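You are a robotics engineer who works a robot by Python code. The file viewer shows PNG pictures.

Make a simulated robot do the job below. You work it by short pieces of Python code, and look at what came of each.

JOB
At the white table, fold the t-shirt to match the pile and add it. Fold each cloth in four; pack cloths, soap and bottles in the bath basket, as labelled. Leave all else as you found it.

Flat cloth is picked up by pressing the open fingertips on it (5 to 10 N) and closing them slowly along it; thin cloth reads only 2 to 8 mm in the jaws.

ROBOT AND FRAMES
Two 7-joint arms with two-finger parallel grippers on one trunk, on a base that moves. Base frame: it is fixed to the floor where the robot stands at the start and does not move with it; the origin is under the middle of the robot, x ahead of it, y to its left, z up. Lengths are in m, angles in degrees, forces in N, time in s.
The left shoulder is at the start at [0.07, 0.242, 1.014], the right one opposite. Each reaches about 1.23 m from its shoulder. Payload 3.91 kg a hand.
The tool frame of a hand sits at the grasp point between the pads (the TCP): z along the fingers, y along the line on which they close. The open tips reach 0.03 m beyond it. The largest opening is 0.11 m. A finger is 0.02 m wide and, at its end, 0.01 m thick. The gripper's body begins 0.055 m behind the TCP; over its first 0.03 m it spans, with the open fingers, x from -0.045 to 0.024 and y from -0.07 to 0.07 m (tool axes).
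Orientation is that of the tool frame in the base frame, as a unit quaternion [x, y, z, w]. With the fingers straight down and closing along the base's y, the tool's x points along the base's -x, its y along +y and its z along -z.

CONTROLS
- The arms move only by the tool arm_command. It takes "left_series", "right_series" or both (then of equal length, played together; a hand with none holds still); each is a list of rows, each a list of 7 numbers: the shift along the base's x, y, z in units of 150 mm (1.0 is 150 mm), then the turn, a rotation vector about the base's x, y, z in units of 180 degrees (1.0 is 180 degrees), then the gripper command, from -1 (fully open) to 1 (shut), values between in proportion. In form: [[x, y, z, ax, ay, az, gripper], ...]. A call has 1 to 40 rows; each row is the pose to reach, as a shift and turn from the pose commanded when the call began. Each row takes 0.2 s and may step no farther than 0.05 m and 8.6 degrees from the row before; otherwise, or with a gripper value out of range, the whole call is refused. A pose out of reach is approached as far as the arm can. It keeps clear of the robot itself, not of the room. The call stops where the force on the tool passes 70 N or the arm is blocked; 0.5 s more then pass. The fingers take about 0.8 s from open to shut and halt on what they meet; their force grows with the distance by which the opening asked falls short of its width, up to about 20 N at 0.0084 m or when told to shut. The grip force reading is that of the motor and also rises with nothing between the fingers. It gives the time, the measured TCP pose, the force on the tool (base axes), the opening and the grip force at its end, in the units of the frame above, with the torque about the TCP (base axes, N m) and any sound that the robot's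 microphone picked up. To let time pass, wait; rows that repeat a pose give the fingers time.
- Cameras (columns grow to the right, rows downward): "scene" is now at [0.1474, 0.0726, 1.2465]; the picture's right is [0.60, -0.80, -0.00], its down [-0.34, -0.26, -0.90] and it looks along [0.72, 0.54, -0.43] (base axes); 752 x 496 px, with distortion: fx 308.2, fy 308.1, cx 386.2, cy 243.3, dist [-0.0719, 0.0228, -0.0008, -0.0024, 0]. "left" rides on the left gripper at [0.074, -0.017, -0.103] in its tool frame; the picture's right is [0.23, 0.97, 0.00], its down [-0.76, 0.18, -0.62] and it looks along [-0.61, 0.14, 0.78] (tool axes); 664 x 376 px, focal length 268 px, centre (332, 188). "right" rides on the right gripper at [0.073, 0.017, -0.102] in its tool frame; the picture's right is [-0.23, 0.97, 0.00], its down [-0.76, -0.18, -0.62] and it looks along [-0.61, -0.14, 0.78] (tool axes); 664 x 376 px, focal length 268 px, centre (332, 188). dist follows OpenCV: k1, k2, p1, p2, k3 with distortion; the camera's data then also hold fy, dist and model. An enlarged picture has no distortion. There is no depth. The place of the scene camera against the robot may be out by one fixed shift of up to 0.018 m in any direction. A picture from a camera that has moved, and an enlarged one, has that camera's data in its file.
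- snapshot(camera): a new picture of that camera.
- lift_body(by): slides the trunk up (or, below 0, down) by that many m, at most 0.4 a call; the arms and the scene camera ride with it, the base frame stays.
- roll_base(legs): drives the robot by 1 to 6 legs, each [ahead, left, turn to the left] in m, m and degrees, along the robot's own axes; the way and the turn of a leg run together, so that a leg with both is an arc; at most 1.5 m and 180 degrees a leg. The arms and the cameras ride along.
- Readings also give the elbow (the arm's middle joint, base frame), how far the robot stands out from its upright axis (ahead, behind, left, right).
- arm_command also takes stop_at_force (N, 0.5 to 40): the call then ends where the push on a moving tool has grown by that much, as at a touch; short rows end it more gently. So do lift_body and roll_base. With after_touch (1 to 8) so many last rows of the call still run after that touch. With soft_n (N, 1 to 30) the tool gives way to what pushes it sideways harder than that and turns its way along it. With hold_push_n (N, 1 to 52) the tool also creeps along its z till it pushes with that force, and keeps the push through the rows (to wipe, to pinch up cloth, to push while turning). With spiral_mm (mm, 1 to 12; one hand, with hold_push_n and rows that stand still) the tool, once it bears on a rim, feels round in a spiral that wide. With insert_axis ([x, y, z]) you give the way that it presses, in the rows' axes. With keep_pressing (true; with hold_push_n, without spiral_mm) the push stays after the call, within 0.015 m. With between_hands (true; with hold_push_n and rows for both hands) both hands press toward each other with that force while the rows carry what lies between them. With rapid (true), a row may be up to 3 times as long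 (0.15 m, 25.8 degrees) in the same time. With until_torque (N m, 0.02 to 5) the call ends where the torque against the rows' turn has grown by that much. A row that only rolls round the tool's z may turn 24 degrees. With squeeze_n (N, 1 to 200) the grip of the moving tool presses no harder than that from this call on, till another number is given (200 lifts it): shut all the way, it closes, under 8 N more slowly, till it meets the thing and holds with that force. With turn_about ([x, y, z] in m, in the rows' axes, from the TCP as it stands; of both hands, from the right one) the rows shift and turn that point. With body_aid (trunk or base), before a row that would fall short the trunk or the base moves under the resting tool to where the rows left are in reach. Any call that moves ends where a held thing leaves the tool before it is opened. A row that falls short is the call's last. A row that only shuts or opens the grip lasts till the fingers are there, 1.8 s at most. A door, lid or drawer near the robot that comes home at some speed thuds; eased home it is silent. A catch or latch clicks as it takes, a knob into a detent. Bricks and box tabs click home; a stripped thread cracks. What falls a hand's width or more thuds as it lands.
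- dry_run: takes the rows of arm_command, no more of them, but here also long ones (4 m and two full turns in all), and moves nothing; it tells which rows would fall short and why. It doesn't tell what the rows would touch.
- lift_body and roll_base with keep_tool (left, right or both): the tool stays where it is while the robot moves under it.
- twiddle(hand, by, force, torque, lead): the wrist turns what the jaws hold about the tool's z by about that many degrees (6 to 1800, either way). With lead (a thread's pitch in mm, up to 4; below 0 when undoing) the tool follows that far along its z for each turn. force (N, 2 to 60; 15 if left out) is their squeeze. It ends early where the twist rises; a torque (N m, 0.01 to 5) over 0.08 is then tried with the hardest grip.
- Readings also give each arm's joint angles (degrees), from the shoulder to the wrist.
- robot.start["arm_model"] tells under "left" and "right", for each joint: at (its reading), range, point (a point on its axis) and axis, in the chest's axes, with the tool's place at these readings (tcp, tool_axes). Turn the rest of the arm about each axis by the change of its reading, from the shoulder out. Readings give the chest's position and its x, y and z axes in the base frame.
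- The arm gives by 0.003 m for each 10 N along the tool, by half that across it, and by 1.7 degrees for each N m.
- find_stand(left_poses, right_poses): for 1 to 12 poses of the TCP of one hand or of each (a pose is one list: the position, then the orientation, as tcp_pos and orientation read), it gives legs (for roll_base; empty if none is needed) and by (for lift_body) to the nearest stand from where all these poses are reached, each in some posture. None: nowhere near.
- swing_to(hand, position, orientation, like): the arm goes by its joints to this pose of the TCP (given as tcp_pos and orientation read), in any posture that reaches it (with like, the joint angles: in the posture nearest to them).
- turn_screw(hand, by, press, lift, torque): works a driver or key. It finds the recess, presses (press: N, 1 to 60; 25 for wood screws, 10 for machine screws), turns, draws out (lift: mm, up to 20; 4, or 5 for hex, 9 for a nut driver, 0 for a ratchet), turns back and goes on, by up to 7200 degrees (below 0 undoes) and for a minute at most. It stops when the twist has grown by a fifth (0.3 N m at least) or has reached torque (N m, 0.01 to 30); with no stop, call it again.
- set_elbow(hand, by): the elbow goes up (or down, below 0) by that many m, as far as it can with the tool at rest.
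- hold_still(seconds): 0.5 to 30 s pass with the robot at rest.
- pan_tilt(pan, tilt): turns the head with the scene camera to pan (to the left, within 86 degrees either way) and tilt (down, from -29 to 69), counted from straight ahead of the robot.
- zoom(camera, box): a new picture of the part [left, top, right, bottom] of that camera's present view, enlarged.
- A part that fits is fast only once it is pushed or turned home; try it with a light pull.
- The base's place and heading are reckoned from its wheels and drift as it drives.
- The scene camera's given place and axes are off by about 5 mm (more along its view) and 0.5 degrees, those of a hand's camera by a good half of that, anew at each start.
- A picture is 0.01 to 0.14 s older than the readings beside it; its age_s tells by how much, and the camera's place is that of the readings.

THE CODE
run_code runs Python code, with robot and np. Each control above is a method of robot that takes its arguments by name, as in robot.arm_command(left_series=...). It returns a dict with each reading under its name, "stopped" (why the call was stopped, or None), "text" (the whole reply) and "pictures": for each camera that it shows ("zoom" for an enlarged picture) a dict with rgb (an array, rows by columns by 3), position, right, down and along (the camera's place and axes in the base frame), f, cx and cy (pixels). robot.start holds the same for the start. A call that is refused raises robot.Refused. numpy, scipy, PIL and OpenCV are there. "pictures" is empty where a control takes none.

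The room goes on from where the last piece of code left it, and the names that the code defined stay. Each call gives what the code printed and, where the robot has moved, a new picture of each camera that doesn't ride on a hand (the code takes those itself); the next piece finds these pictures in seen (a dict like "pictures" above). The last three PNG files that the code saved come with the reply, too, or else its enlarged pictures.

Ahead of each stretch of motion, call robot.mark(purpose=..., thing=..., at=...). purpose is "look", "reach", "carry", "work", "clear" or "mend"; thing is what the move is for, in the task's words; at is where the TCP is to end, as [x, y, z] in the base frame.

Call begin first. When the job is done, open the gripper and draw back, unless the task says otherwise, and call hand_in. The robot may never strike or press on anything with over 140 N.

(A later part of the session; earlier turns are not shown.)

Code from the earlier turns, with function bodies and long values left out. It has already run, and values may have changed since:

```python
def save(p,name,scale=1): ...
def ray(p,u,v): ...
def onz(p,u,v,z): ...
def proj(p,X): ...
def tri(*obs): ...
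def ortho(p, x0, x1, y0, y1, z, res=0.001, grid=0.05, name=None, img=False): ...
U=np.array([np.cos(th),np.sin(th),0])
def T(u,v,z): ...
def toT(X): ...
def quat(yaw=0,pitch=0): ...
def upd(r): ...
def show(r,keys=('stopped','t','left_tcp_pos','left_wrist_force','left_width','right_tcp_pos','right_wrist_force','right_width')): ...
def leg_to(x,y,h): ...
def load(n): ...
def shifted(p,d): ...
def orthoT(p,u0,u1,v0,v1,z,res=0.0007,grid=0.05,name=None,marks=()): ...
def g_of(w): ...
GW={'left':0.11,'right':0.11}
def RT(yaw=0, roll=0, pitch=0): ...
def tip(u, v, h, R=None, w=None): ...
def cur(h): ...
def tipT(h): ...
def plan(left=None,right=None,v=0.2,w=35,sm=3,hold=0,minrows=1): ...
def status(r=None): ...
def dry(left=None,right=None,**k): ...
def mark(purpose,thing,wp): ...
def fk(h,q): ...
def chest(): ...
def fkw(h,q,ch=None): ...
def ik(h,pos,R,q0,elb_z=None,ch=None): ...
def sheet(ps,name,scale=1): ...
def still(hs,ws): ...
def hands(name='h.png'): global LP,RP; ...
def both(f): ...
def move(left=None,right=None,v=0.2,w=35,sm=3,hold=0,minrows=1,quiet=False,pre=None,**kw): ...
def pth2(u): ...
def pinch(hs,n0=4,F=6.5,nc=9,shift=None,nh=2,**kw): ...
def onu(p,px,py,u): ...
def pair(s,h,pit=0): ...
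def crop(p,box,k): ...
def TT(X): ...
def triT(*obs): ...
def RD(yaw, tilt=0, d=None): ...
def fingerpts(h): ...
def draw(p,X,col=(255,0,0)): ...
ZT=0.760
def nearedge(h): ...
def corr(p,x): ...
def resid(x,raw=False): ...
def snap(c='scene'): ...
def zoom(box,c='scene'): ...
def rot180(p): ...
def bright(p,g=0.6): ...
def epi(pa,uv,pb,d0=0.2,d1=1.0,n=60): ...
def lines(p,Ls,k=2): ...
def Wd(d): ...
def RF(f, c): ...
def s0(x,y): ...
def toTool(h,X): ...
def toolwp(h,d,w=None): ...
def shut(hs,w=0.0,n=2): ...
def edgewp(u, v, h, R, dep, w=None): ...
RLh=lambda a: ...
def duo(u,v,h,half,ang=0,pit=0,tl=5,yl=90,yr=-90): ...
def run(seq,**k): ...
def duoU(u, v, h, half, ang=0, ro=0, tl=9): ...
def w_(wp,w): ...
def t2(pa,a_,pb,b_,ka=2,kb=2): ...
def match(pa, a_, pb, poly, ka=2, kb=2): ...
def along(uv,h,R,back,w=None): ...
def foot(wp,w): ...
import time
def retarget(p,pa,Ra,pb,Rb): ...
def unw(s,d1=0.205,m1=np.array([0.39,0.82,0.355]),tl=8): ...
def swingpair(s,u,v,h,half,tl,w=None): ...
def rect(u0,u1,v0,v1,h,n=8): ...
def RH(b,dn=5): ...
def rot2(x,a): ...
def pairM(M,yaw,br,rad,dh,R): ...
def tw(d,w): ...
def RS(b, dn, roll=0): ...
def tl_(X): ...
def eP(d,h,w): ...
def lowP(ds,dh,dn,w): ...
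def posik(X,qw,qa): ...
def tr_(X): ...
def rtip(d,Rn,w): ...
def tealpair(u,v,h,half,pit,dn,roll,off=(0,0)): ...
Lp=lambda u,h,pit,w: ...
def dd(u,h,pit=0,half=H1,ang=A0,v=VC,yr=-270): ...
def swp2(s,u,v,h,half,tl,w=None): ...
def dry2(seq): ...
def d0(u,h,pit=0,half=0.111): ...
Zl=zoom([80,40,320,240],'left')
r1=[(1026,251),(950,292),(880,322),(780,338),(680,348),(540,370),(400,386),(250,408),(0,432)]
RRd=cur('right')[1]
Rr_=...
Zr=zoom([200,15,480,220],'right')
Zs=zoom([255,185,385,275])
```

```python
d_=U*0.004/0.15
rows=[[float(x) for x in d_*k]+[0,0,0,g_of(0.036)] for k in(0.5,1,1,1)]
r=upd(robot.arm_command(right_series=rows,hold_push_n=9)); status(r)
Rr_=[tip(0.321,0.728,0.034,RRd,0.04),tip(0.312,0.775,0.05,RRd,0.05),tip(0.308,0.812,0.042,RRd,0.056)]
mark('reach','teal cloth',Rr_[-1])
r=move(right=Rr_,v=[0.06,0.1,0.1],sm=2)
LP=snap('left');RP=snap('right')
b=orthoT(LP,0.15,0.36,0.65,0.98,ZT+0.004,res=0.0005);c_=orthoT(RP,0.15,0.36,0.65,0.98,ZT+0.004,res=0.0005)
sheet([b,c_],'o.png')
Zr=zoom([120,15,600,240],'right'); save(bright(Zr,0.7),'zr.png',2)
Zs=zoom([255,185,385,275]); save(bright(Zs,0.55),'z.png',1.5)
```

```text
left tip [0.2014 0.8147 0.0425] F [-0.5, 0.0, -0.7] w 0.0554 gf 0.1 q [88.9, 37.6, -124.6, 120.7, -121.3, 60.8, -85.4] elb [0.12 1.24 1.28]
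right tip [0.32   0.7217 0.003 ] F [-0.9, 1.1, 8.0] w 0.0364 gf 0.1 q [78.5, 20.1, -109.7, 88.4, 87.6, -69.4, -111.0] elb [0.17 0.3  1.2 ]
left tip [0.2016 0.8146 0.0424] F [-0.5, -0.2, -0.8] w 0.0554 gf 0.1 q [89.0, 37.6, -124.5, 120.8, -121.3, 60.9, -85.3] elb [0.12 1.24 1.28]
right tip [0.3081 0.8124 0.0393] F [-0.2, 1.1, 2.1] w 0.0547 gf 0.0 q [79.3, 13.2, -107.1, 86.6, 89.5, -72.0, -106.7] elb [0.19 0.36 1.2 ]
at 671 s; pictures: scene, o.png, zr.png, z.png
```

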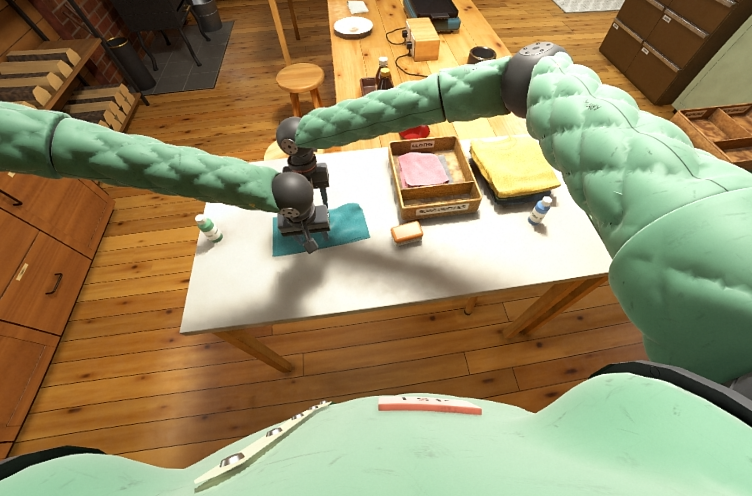

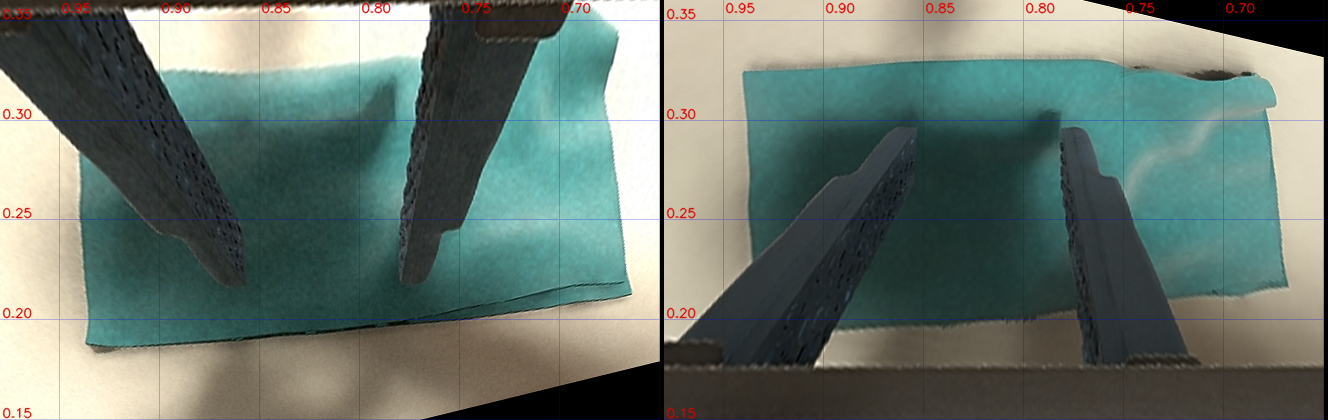

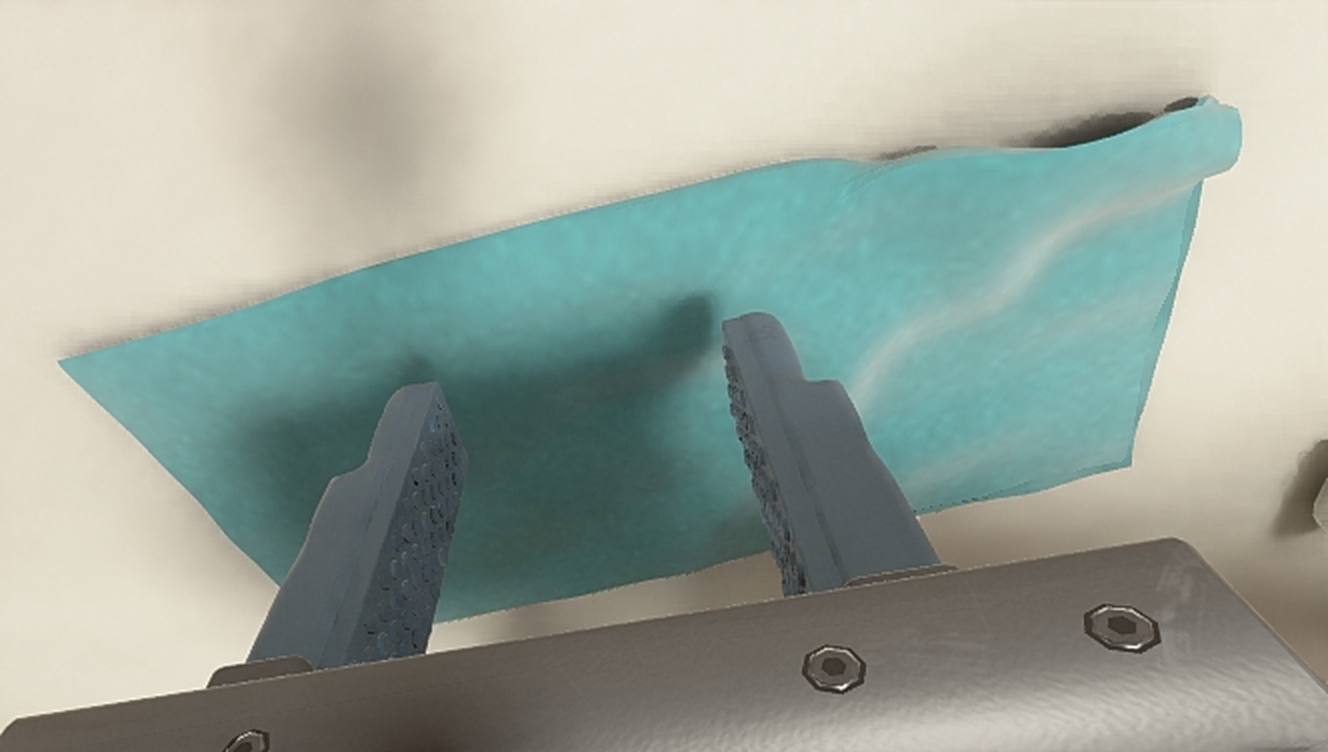

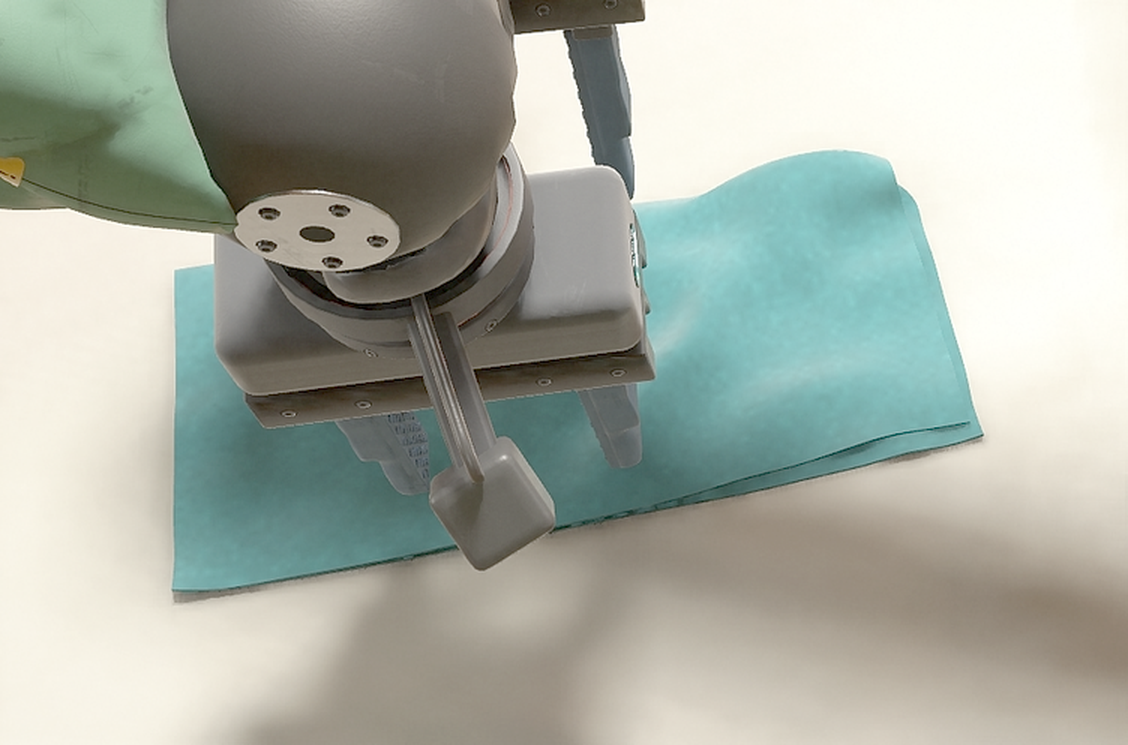

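```python
s=[tuple(w_(x,0.056) for x in duoU(0.264,0.8053,0.013,0.049,3.2))]
mark('reach','teal cloth',s[-1][0])
r=run(s,v=0.06,sm=2,quiet=True)
mark('work','teal cloth',s[-1][0])
r=pinch(['left','right'],n0=4,F=10,nc=11)
Zl=zoom([230,50,430,200],'left');Zr=zoom([230,50,430,200],'right'); sheet([bright(Zl,0.5),bright(Zr,0.6)],'h.png')
LP=snap('left');RP=snap('right')
b=orthoT(LP,0.15,0.36,0.65,0.98,ZT+0.004,res=0.0005);c_=orthoT(RP,0.15,0.36,0.65,0.98,ZT+0.004,res=0.0005)
sheet([b,c_],'o.png')
```

```text
left tip [0.2177 0.8026 0.0036] F [0.0, 1.1, 10.2] w 0.0068 gf 4.5 q [85.4, 34.7, -124.0, 115.8, -122.8, 60.6, -82.9] elb [0.13 1.22 1.25]
right tip [0.3107 0.8085 0.003 ] F [-0.1, 1.9, 10.2] w 0.0036 gf 19.7 q [77.5, 12.3, -108.7, 84.2, 87.3, -70.4, -110.5] elb [0.19 0.37 1.18]
at 682 s; pictures: scene, h.png, o.png
```

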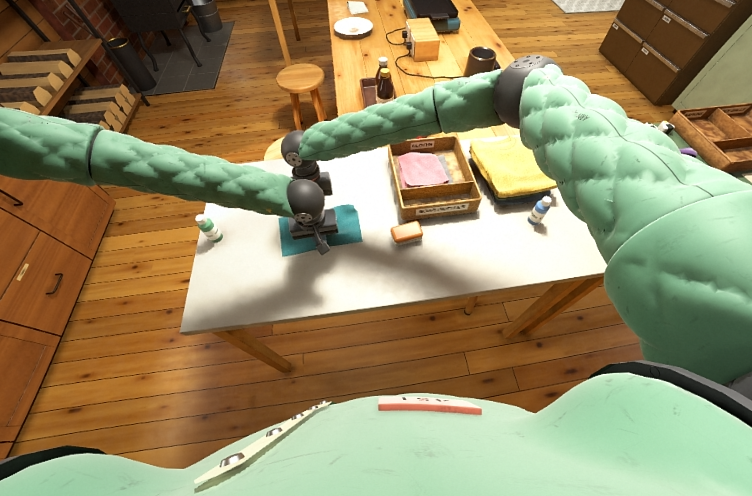

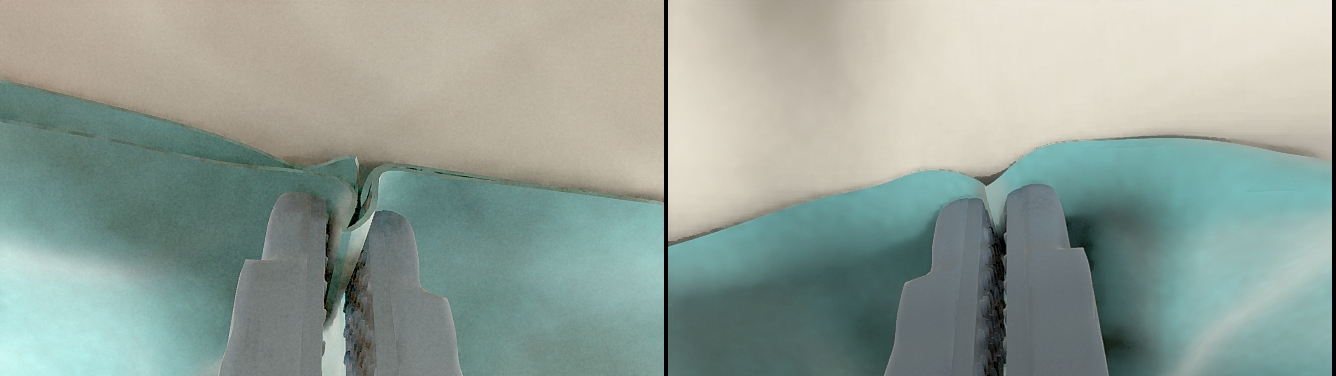

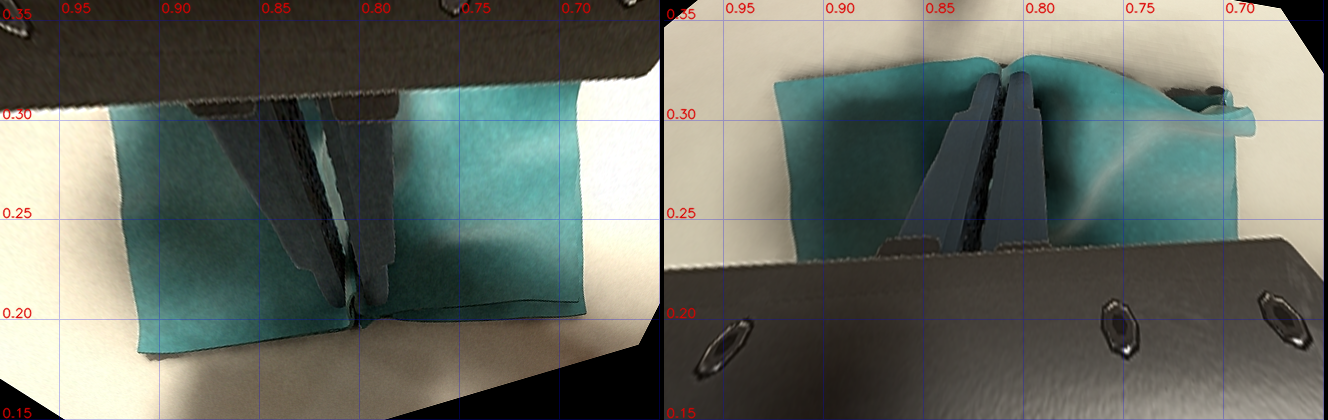

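```python
Zl=zoom([300,105,370,175],'left'); save(bright(Zl,0.4),'zl.png',2)
Zr=zoom([290,105,360,175],'right'); save(bright(Zr,0.5),'zr.png',1.5)
p,R=cur('left')
for z in(0,0.01,0.02,0.03): print(z,[(proj(Zl,p+R.apply([x,0,0.03-z]))[0]*2).round().tolist() for x in(0.02,0.01,0,-0.01)])
p,R=cur('right')
for z in(0,0.01,0.02,0.03): print(z,[(proj(Zr,p+R.apply([x,0,0.03-z]))[0]*1.5).round().tolist() for x in(0.02,0.01,0,-0.01)])
```

```text
0 [[742.0, 88.0], [692.0, 274.0], [646.0, 445.0], [604.0, 602.0]]
0.01 [[748.0, 178.0], [695.0, 370.0], [647.0, 546.0], [602.0, 708.0]]
0.02 [[755.0, 279.0], [699.0, 478.0], [647.0, 660.0], [600.0, 825.0]]
0.03 [[763.0, 393.0], [703.0, 600.0], [648.0, 787.0], [598.0, 957.0]]
0 [[491.0, 49.0], [528.0, 189.0], [561.0, 318.0], [592.0, 437.0]]
0.01 [[487.0, 115.0], [526.0, 260.0], [562.0, 393.0], [595.0, 515.0]]
0.02 [[483.0, 190.0], [525.0, 340.0], [563.0, 478.0], [597.0, 603.0]]
0.03 [[479.0, 275.0], [523.0, 431.0], [563.0, 572.0], [600.0, 700.0]]
at 682 s; pictures: zl.png, zr.png
```

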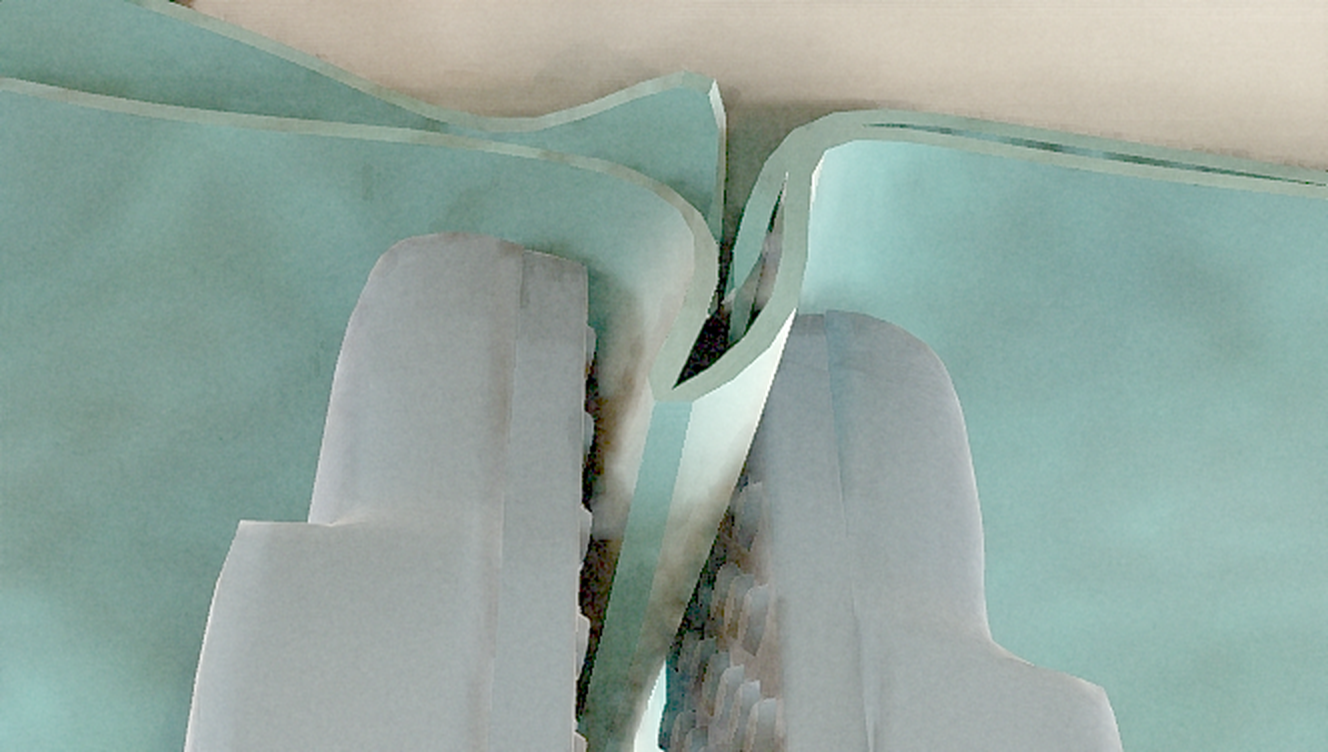

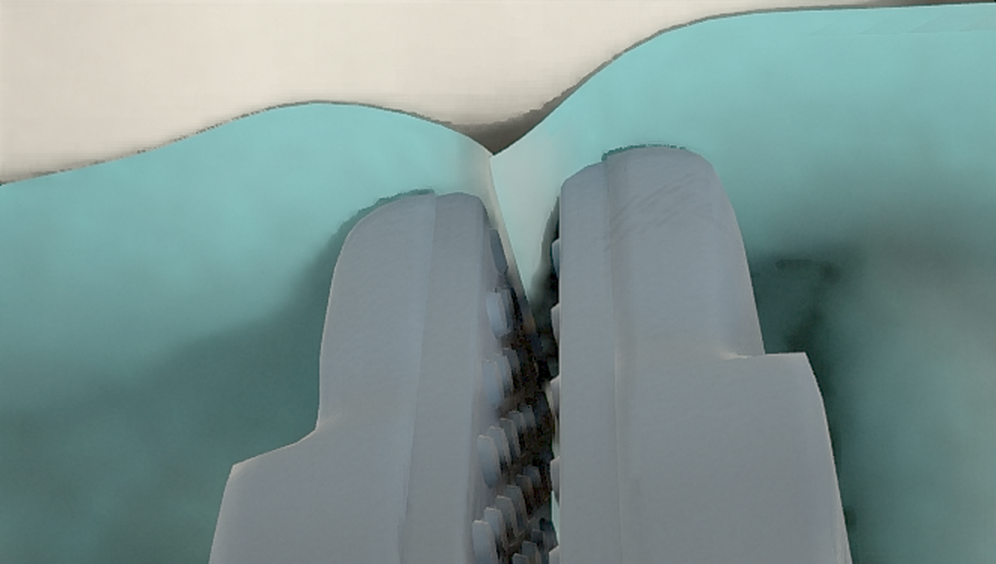

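```python
r=upd(robot.arm_command(left_series=[[0,0,0,0,0,0,g_of(0.014)],[0,0,0,0,0,0,1.0]])); GW['left']=0; status(r)
Zl=zoom([300,105,370,175],'left'); save(bright(Zl,0.4),'zl.png',1.5)
```

```text
left tip [0.2179 0.8028 0.0045] F [-0.3, 0.1, 0.5] w 0.005 gf 4.0 q [85.4, 34.9, -123.9, 115.9, -122.5, 60.5, -83.1] elb [0.13 1.22 1.25]
right tip [0.3108 0.8085 0.0029] F [-0.2, 1.7, 10.6] w 0.0036 gf 20.8 q [77.5, 12.3, -108.7, 84.3, 87.3, -70.4, -110.4] elb [0.19 0.37 1.18]
at 689 s; pictures: scene, zl.png
```

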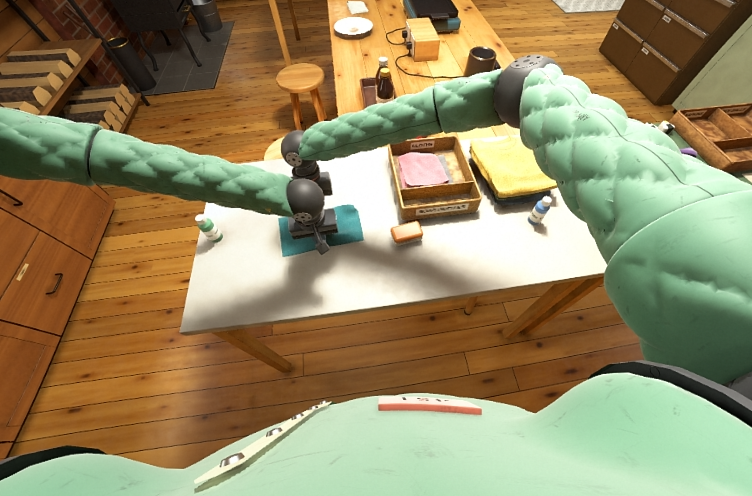

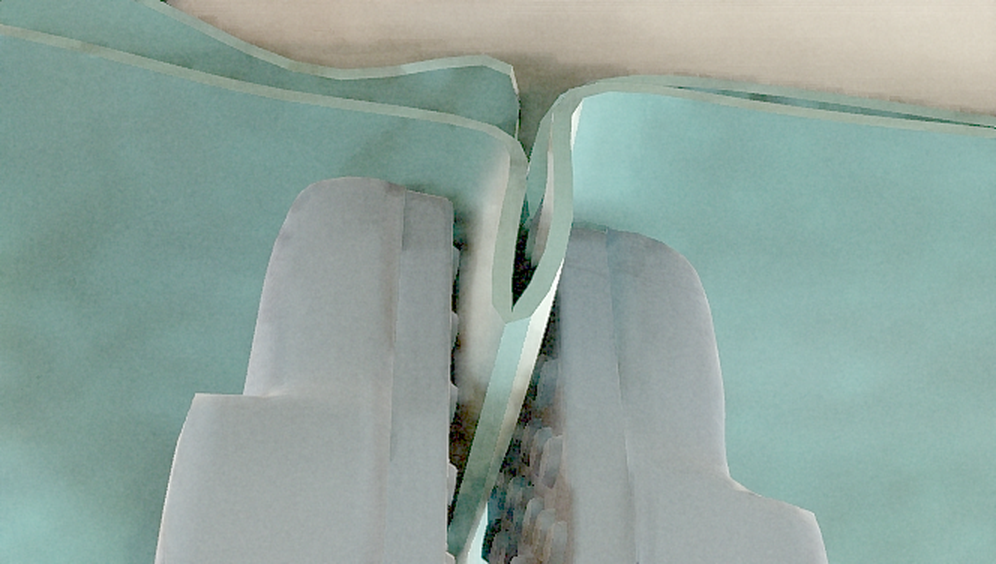

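```python
def dU(u,v,h,ro=0,ang=0,half=0.0465,dl=-0.006,w=None):
    a,b=duoU(u,v,h,half,ang,ro)
    return (a[0]+np.array([0,0,dl]),a[1],w),(b[0],b[1],w)
s=[dU(0.266,0.803,0.065,0,2.5)]
mark('carry','teal cloth',s[-1][0])
r=run(s,v=0.05,sm=2)
Zl=zoom([230,30,450,200],'left');Zr=zoom([210,30,440,200],'right'); sheet([bright(Zl,0.5),bright(Zr,0.6)],'h.png')
Zl=zoom([300,105,370,175],'left'); save(bright(Zl,0.4),'zl.png',1.5)
```

```text
left tip [0.2192 0.8011 0.0544] F [-0.6, -0.2, -0.6] w 0.005 gf 3.7 q [89.0, 36.3, -122.3, 119.2, -119.0, 62.8, -84.5] elb [0.12 1.23 1.28]
right tip [0.3127 0.8047 0.0619] F [-0.3, 1.2, 2.0] w 0.0032 gf 19.2 q [80.8, 14.0, -106.6, 87.9, 89.9, -73.5, -108.6] elb [0.19 0.36 1.22]
at 691 s; pictures: scene, h.png, zl.png
```

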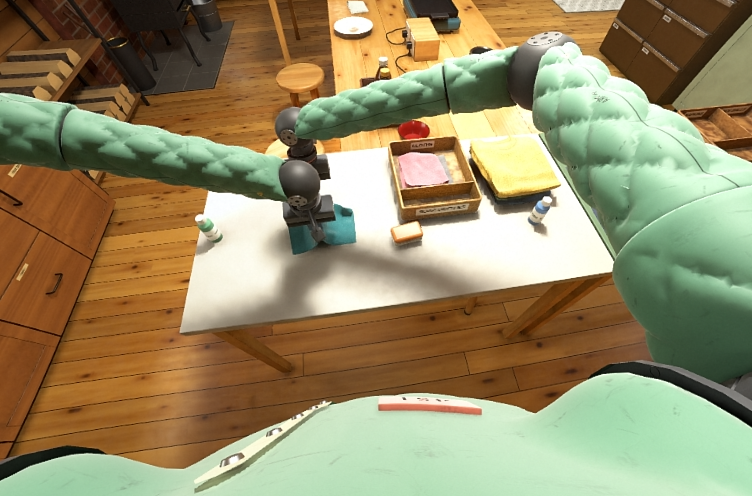

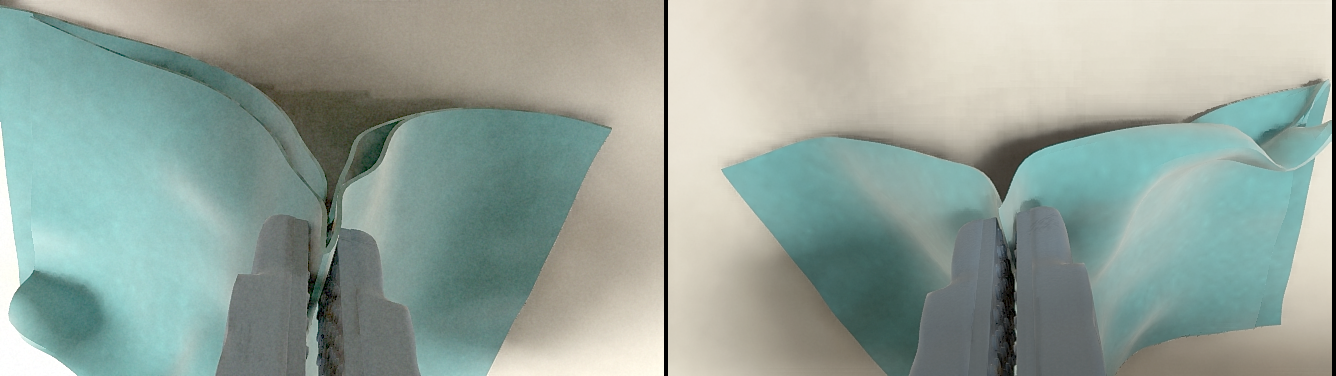

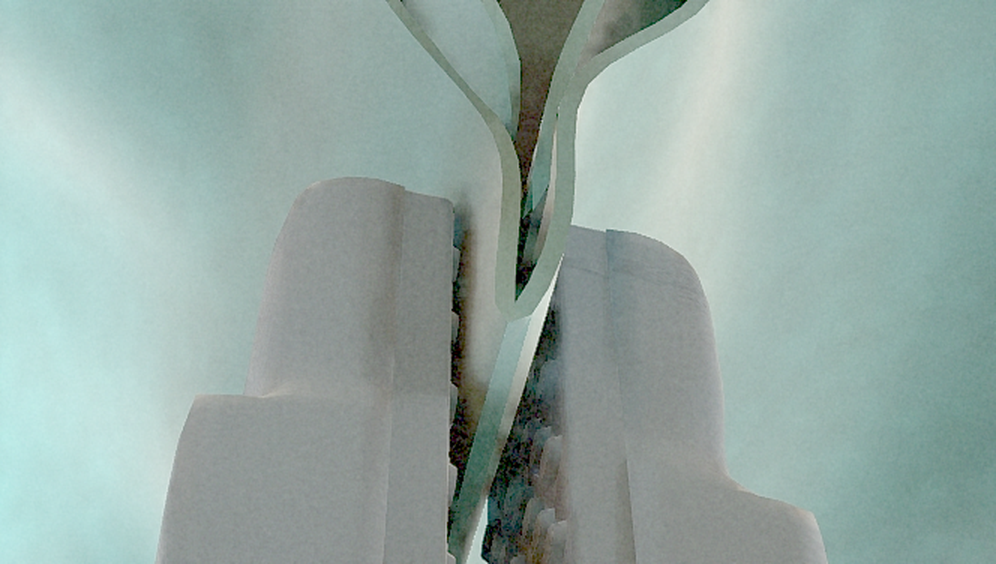

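```python
s=[dU(0.275,0.795,0.15,0,1.5),dU(0.34,0.71,0.205,0,0.5),dU(0.415,0.60,0.21),dU(0.426,0.545,0.20)]
dry([a for a,b in s],[b for a,b in s],v=0.12)
mark('carry','teal cloth',s[-1][0])
r=run(s,v=[0.09,0.12,0.12,0.08],sm=3)
time.sleep(1.0)
Zl=zoom([150,20,510,230],'left');Zr=zoom([150,20,510,230],'right'); save(bright(Zl,0.55),'zl.png',2); save(bright(Zr,0.6),'zr.png',2)
Zs=zoom([365,115,495,230]); save(bright(Zs,0.6),'z.png',1.5)
```

```text
19 rows: every row is in reach
left tip [0.3786 0.5451 0.1932] F [-0.5, 0.0, -0.7] w 0.005 gf 3.3 q [94.4, 10.7, -110.0, 91.3, -96.2, 69.5, -97.1] elb [0.21 1.   1.34]
right tip [0.4719 0.5445 0.2001] F [0.3, 1.4, 1.5] w 0.0032 gf 20.3 q [88.8, 31.3, -101.8, 80.8, 97.0, -83.4, -132.1] elb [0.15 0.2  1.3 ]
at 697 s; pictures: scene, zl.png, zr.png, z.png
```

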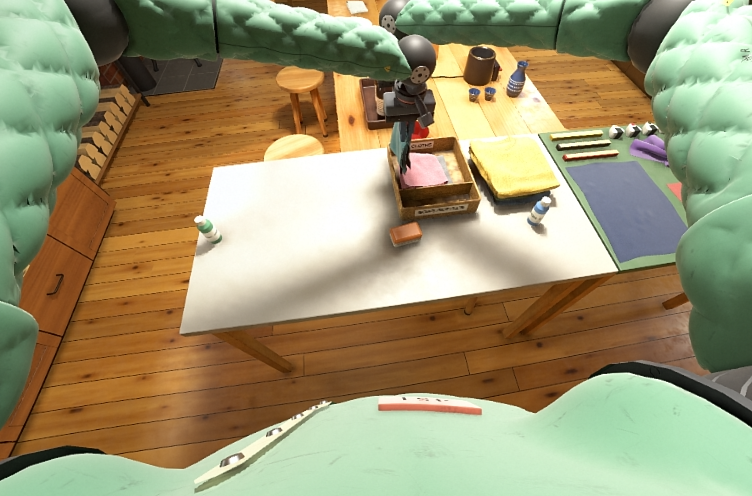

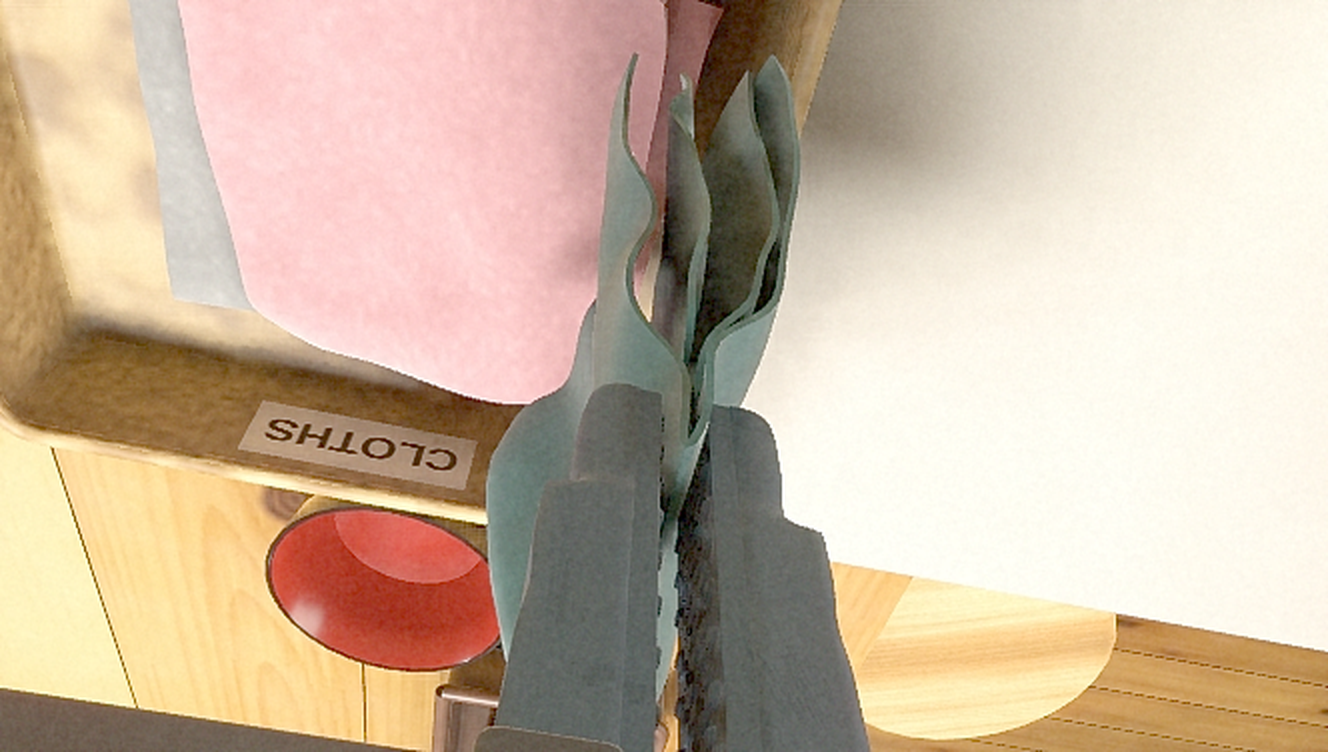

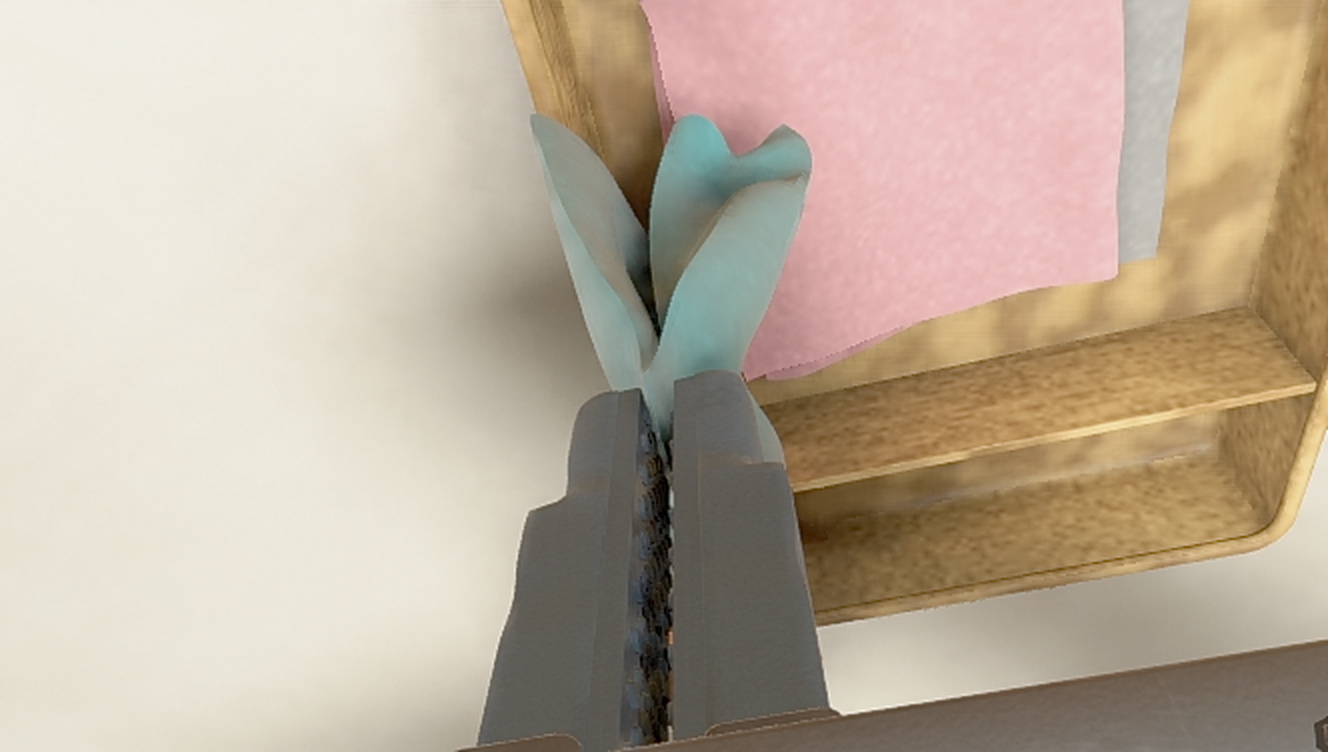

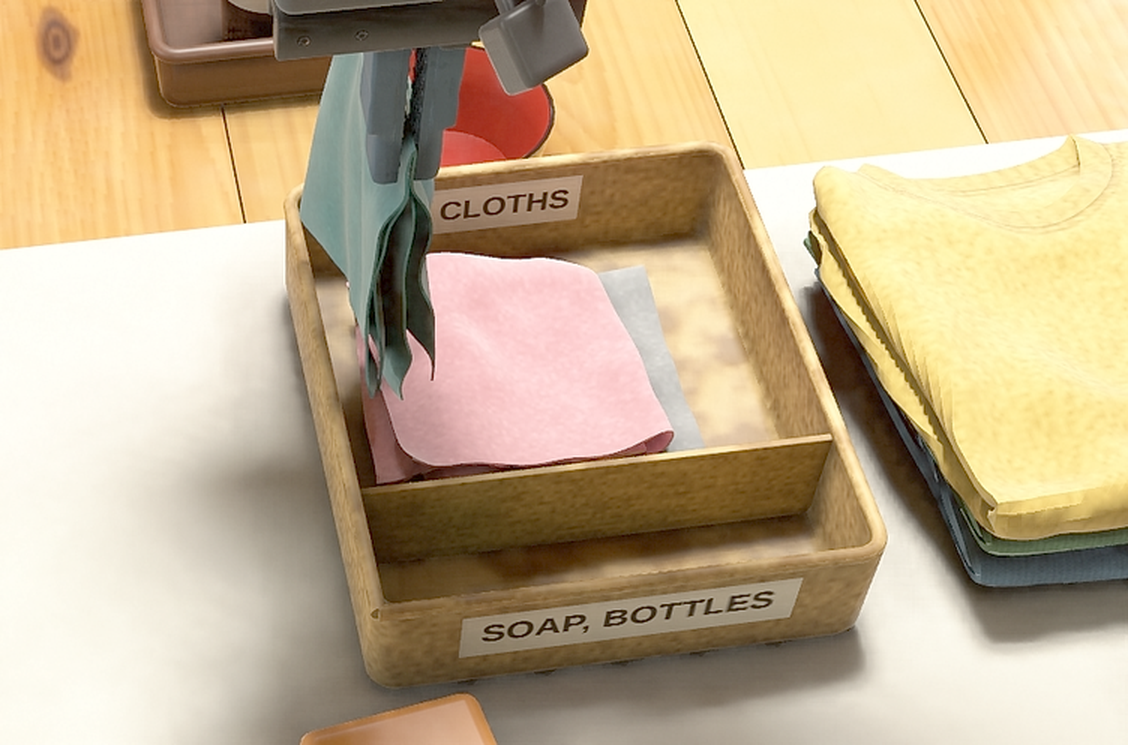

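```python
for n,a,b in [('near -V outer',(433,380),(635,55)),('near -V inner',(402,398),(683,75)),('near +V inner',(378,394),(748,73)),('near +V outer',(371,397),(773,57))]:
    print(n,t2(Zs,a,Zl,b,1.5,2))
print('far +V',t2(Zs,(302,222),Zr,(535,115),1.5,2))
for a in [(695,115),(785,125),(808,178)]:
    print(a,[TT(onz(Zr,a[0]/2,a[1]/2,ZT+h)).round(3).tolist() for h in(0.08,0.09)])
# pink outline
print('pink near fold',t2(Zs,(673,432),Zr,(1117,275),1.5,2))
print('pink far fold',t2(Zs,(592,267),Zl,(252,308),1.5,2))
print('grey far',t2(Zs,(643,265),Zl,(175,298),1.5,2))
LP=snap('left');RP=snap('right')
b=orthoT(LP,0.32,0.54,0.33,0.62,ZT+0.028,res=0.0004);c_=orthoT(RP,0.32,0.54,0.33,0.62,ZT+0.028,res=0.0004)
sheet([b,c_],'o.png')
```

```text
near -V outer (array([0.3595, 0.5294, 0.0889]), [0.0012, 0.0012])
near -V inner (array([0.3668, 0.5413, 0.0719]), [0.0013, 0.0013])
near +V inner (array([0.3588, 0.5542, 0.0845]), [0.0012, 0.0012])
near +V outer (array([0.3533, 0.5581, 0.0888]), [0.0014, 0.0014])
far +V (array([0.4826, 0.571 , 0.0773]), [0.0005, 0.0005])
(695, 115) [[0.475, 0.533, 0.08], [0.478, 0.533, 0.09]]
(785, 125) [[0.467, 0.513, 0.08], [0.471, 0.513, 0.09]]
(808, 178) [[0.453, 0.509, 0.08], [0.458, 0.509, 0.09]]
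pink near fold (array([0.3709, 0.4072, 0.0253]), [0.0014, 0.0014])
pink far fold (array([0.4851, 0.4211, 0.0272]), [0.0017, 0.0017])
grey far (array([0.496 , 0.3904, 0.0148]), [0.0016, 0.0016])
at 697 s; pictures: o.png
```

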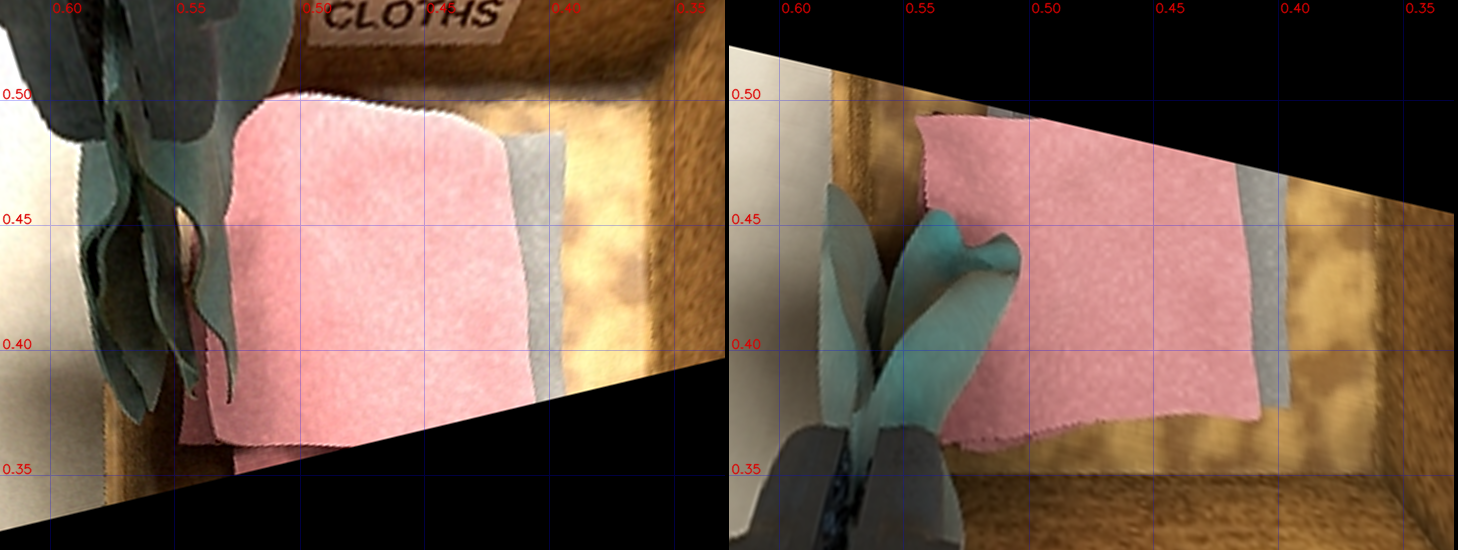

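```python
UC=0.429
s=[dU(UC,0.60,0.195),dU(UC,0.622,0.172),dU(UC,0.61,0.148,2),dU(UC,0.555,0.135,7),dU(UC,0.505,0.124,12)]
s2=[dU(UC,0.47,0.105,16),dU(UC,0.445,0.068,20),dU(UC,0.43,0.036,24,dl=-0.003)]
dry([a for a,b in s+s2],[b for a,b in s+s2],v=0.07)
mark('carry','teal cloth',s2[-1][0])
r=run(s,v=[0.09,0.08,0.07,0.07,0.06],sm=3)
time.sleep(0.5)
Zl=zoom([200,20,560,230],'left');Zr=zoom([100,20,460,230],'right'); save(bright(Zl,0.55),'zl.png',2); save(bright(Zr,0.6),'zr.png',2)
Zs=zoom([365,115,495,230]); save(bright(Zs,0.6),'z.png',1.5)
```

```text
28 rows: every row is in reach
left tip [0.3823 0.5054 0.1185] F [-0.7, -0.3, -0.6] w 0.005 gf 3.3 q [90.8, 0.3, -114.7, 80.2, -97.0, 75.5, -98.3] elb [0.21 0.91 1.3 ]
right tip [0.4757 0.5053 0.1238] F [-0.2, 1.9, 2.4] w 0.0032 gf 19.8 q [81.8, 36.1, -99.0, 78.1, 101.1, -73.8, -142.1] elb [0.12 0.16 1.24]
at 701 s; pictures: scene, zl.png, zr.png, z.png
```

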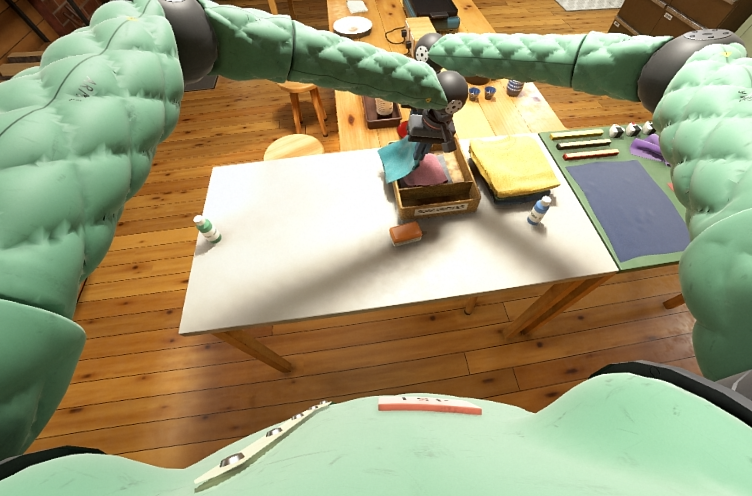

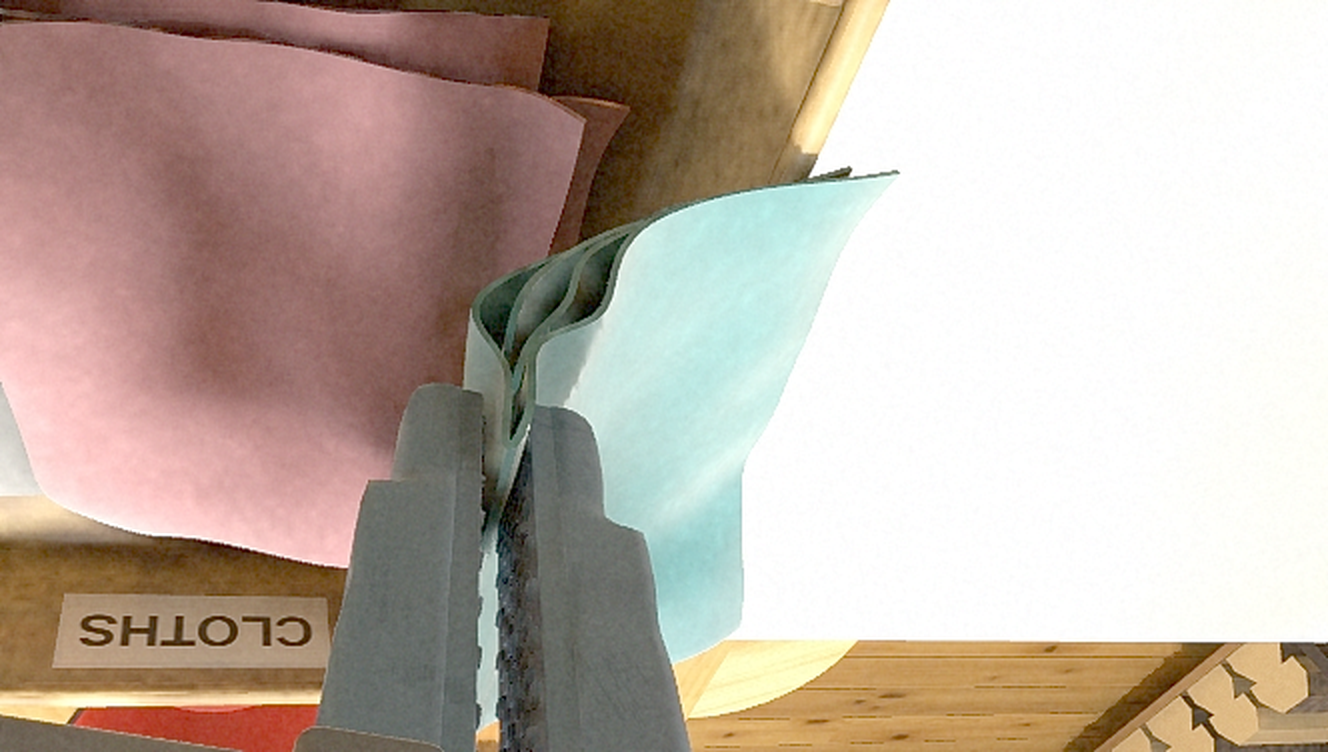

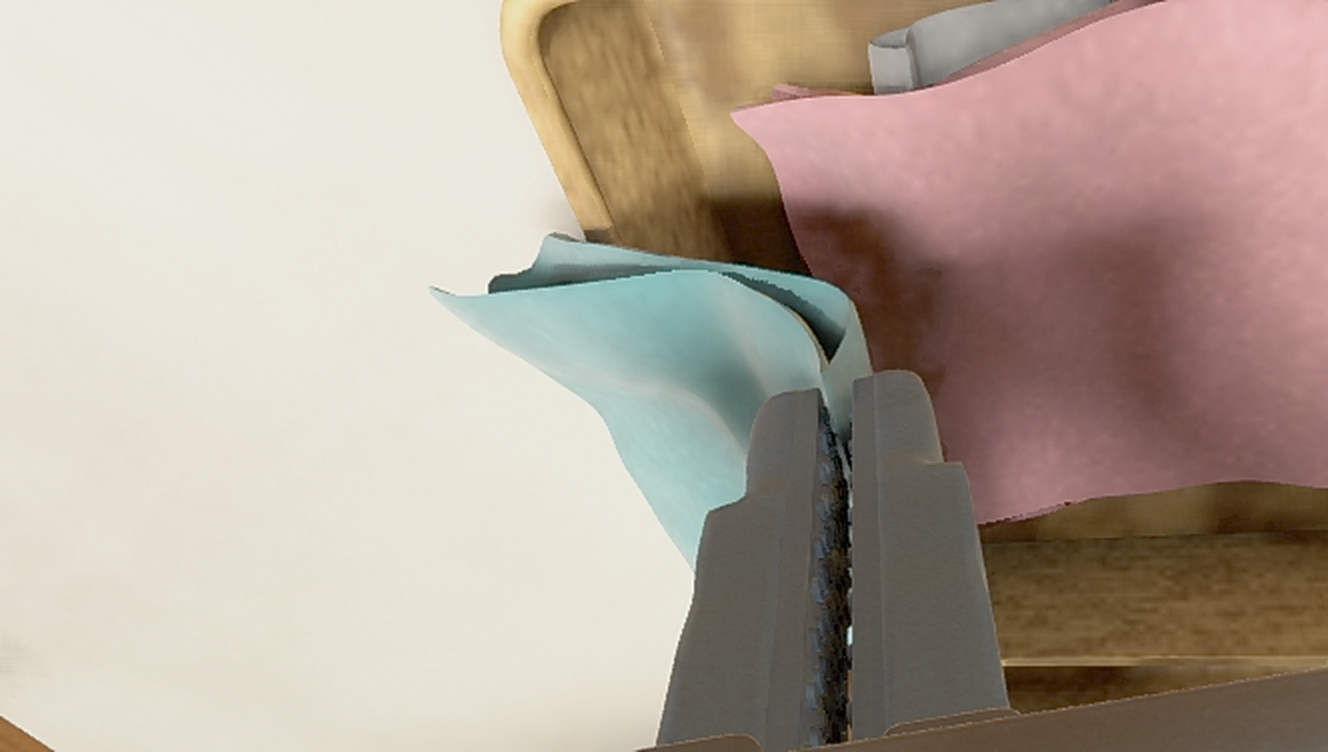

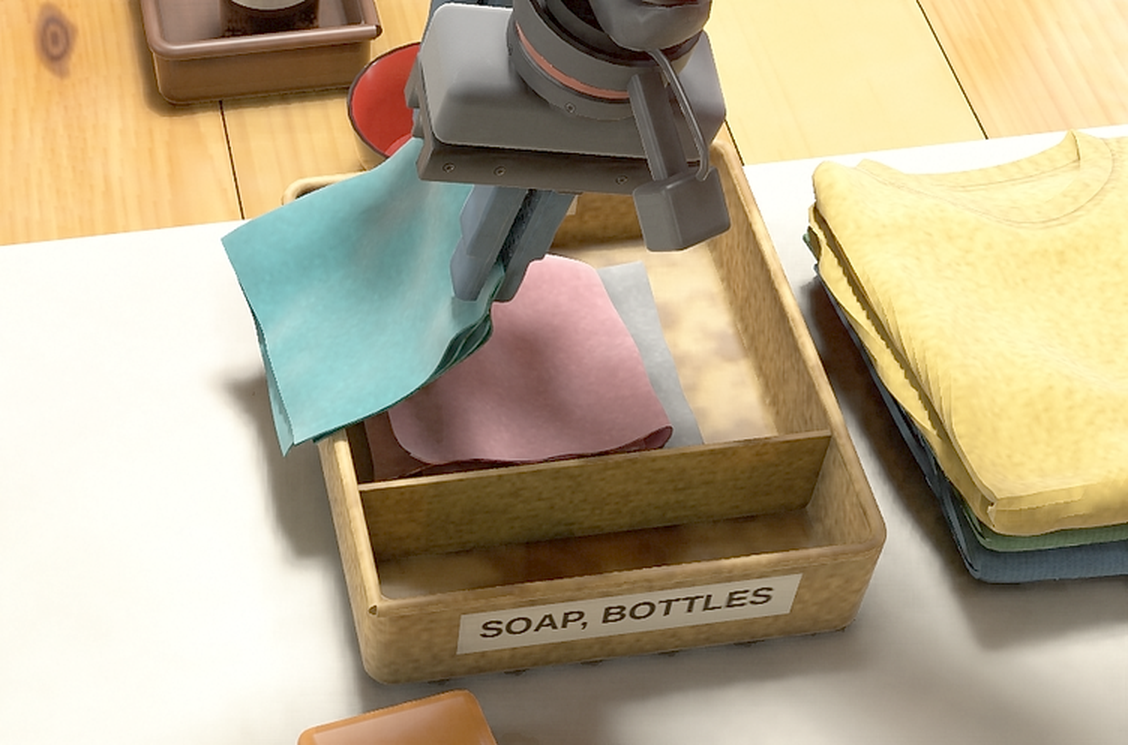

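```python
s=[dU(UC,0.478,0.118,15),dU(UC,0.455,0.098,18)]
r=run(s,v=0.045,sm=2)
time.sleep(0.5)
Zl=zoom([200,20,560,230],'left');Zr=zoom([100,20,460,230],'right'); save(bright(Zl,0.55),'zl.png',2); save(bright(Zr,0.6),'zr.png',2)
Zs=zoom([365,115,495,230]); save(bright(Zs,0.6),'z.png',1.5)
```

```text
left tip [0.3829 0.4549 0.0914] F [-0.5, 0.2, -0.9] w 0.005 gf 3.3 q [88.1, -8.4, -116.4, 69.4, -95.5, 80.6, -100.4] elb [0.2  0.82 1.28]
right tip [0.4753 0.4551 0.098 ] F [0.7, 1.7, 2.8] w 0.0032 gf 19.8 q [78.3, 40.0, -96.6, 76.1, 104.7, -71.4, -150.3] elb [0.09 0.13 1.22]
at 703 s; pictures: scene, zl.png, zr.png, z.png
```

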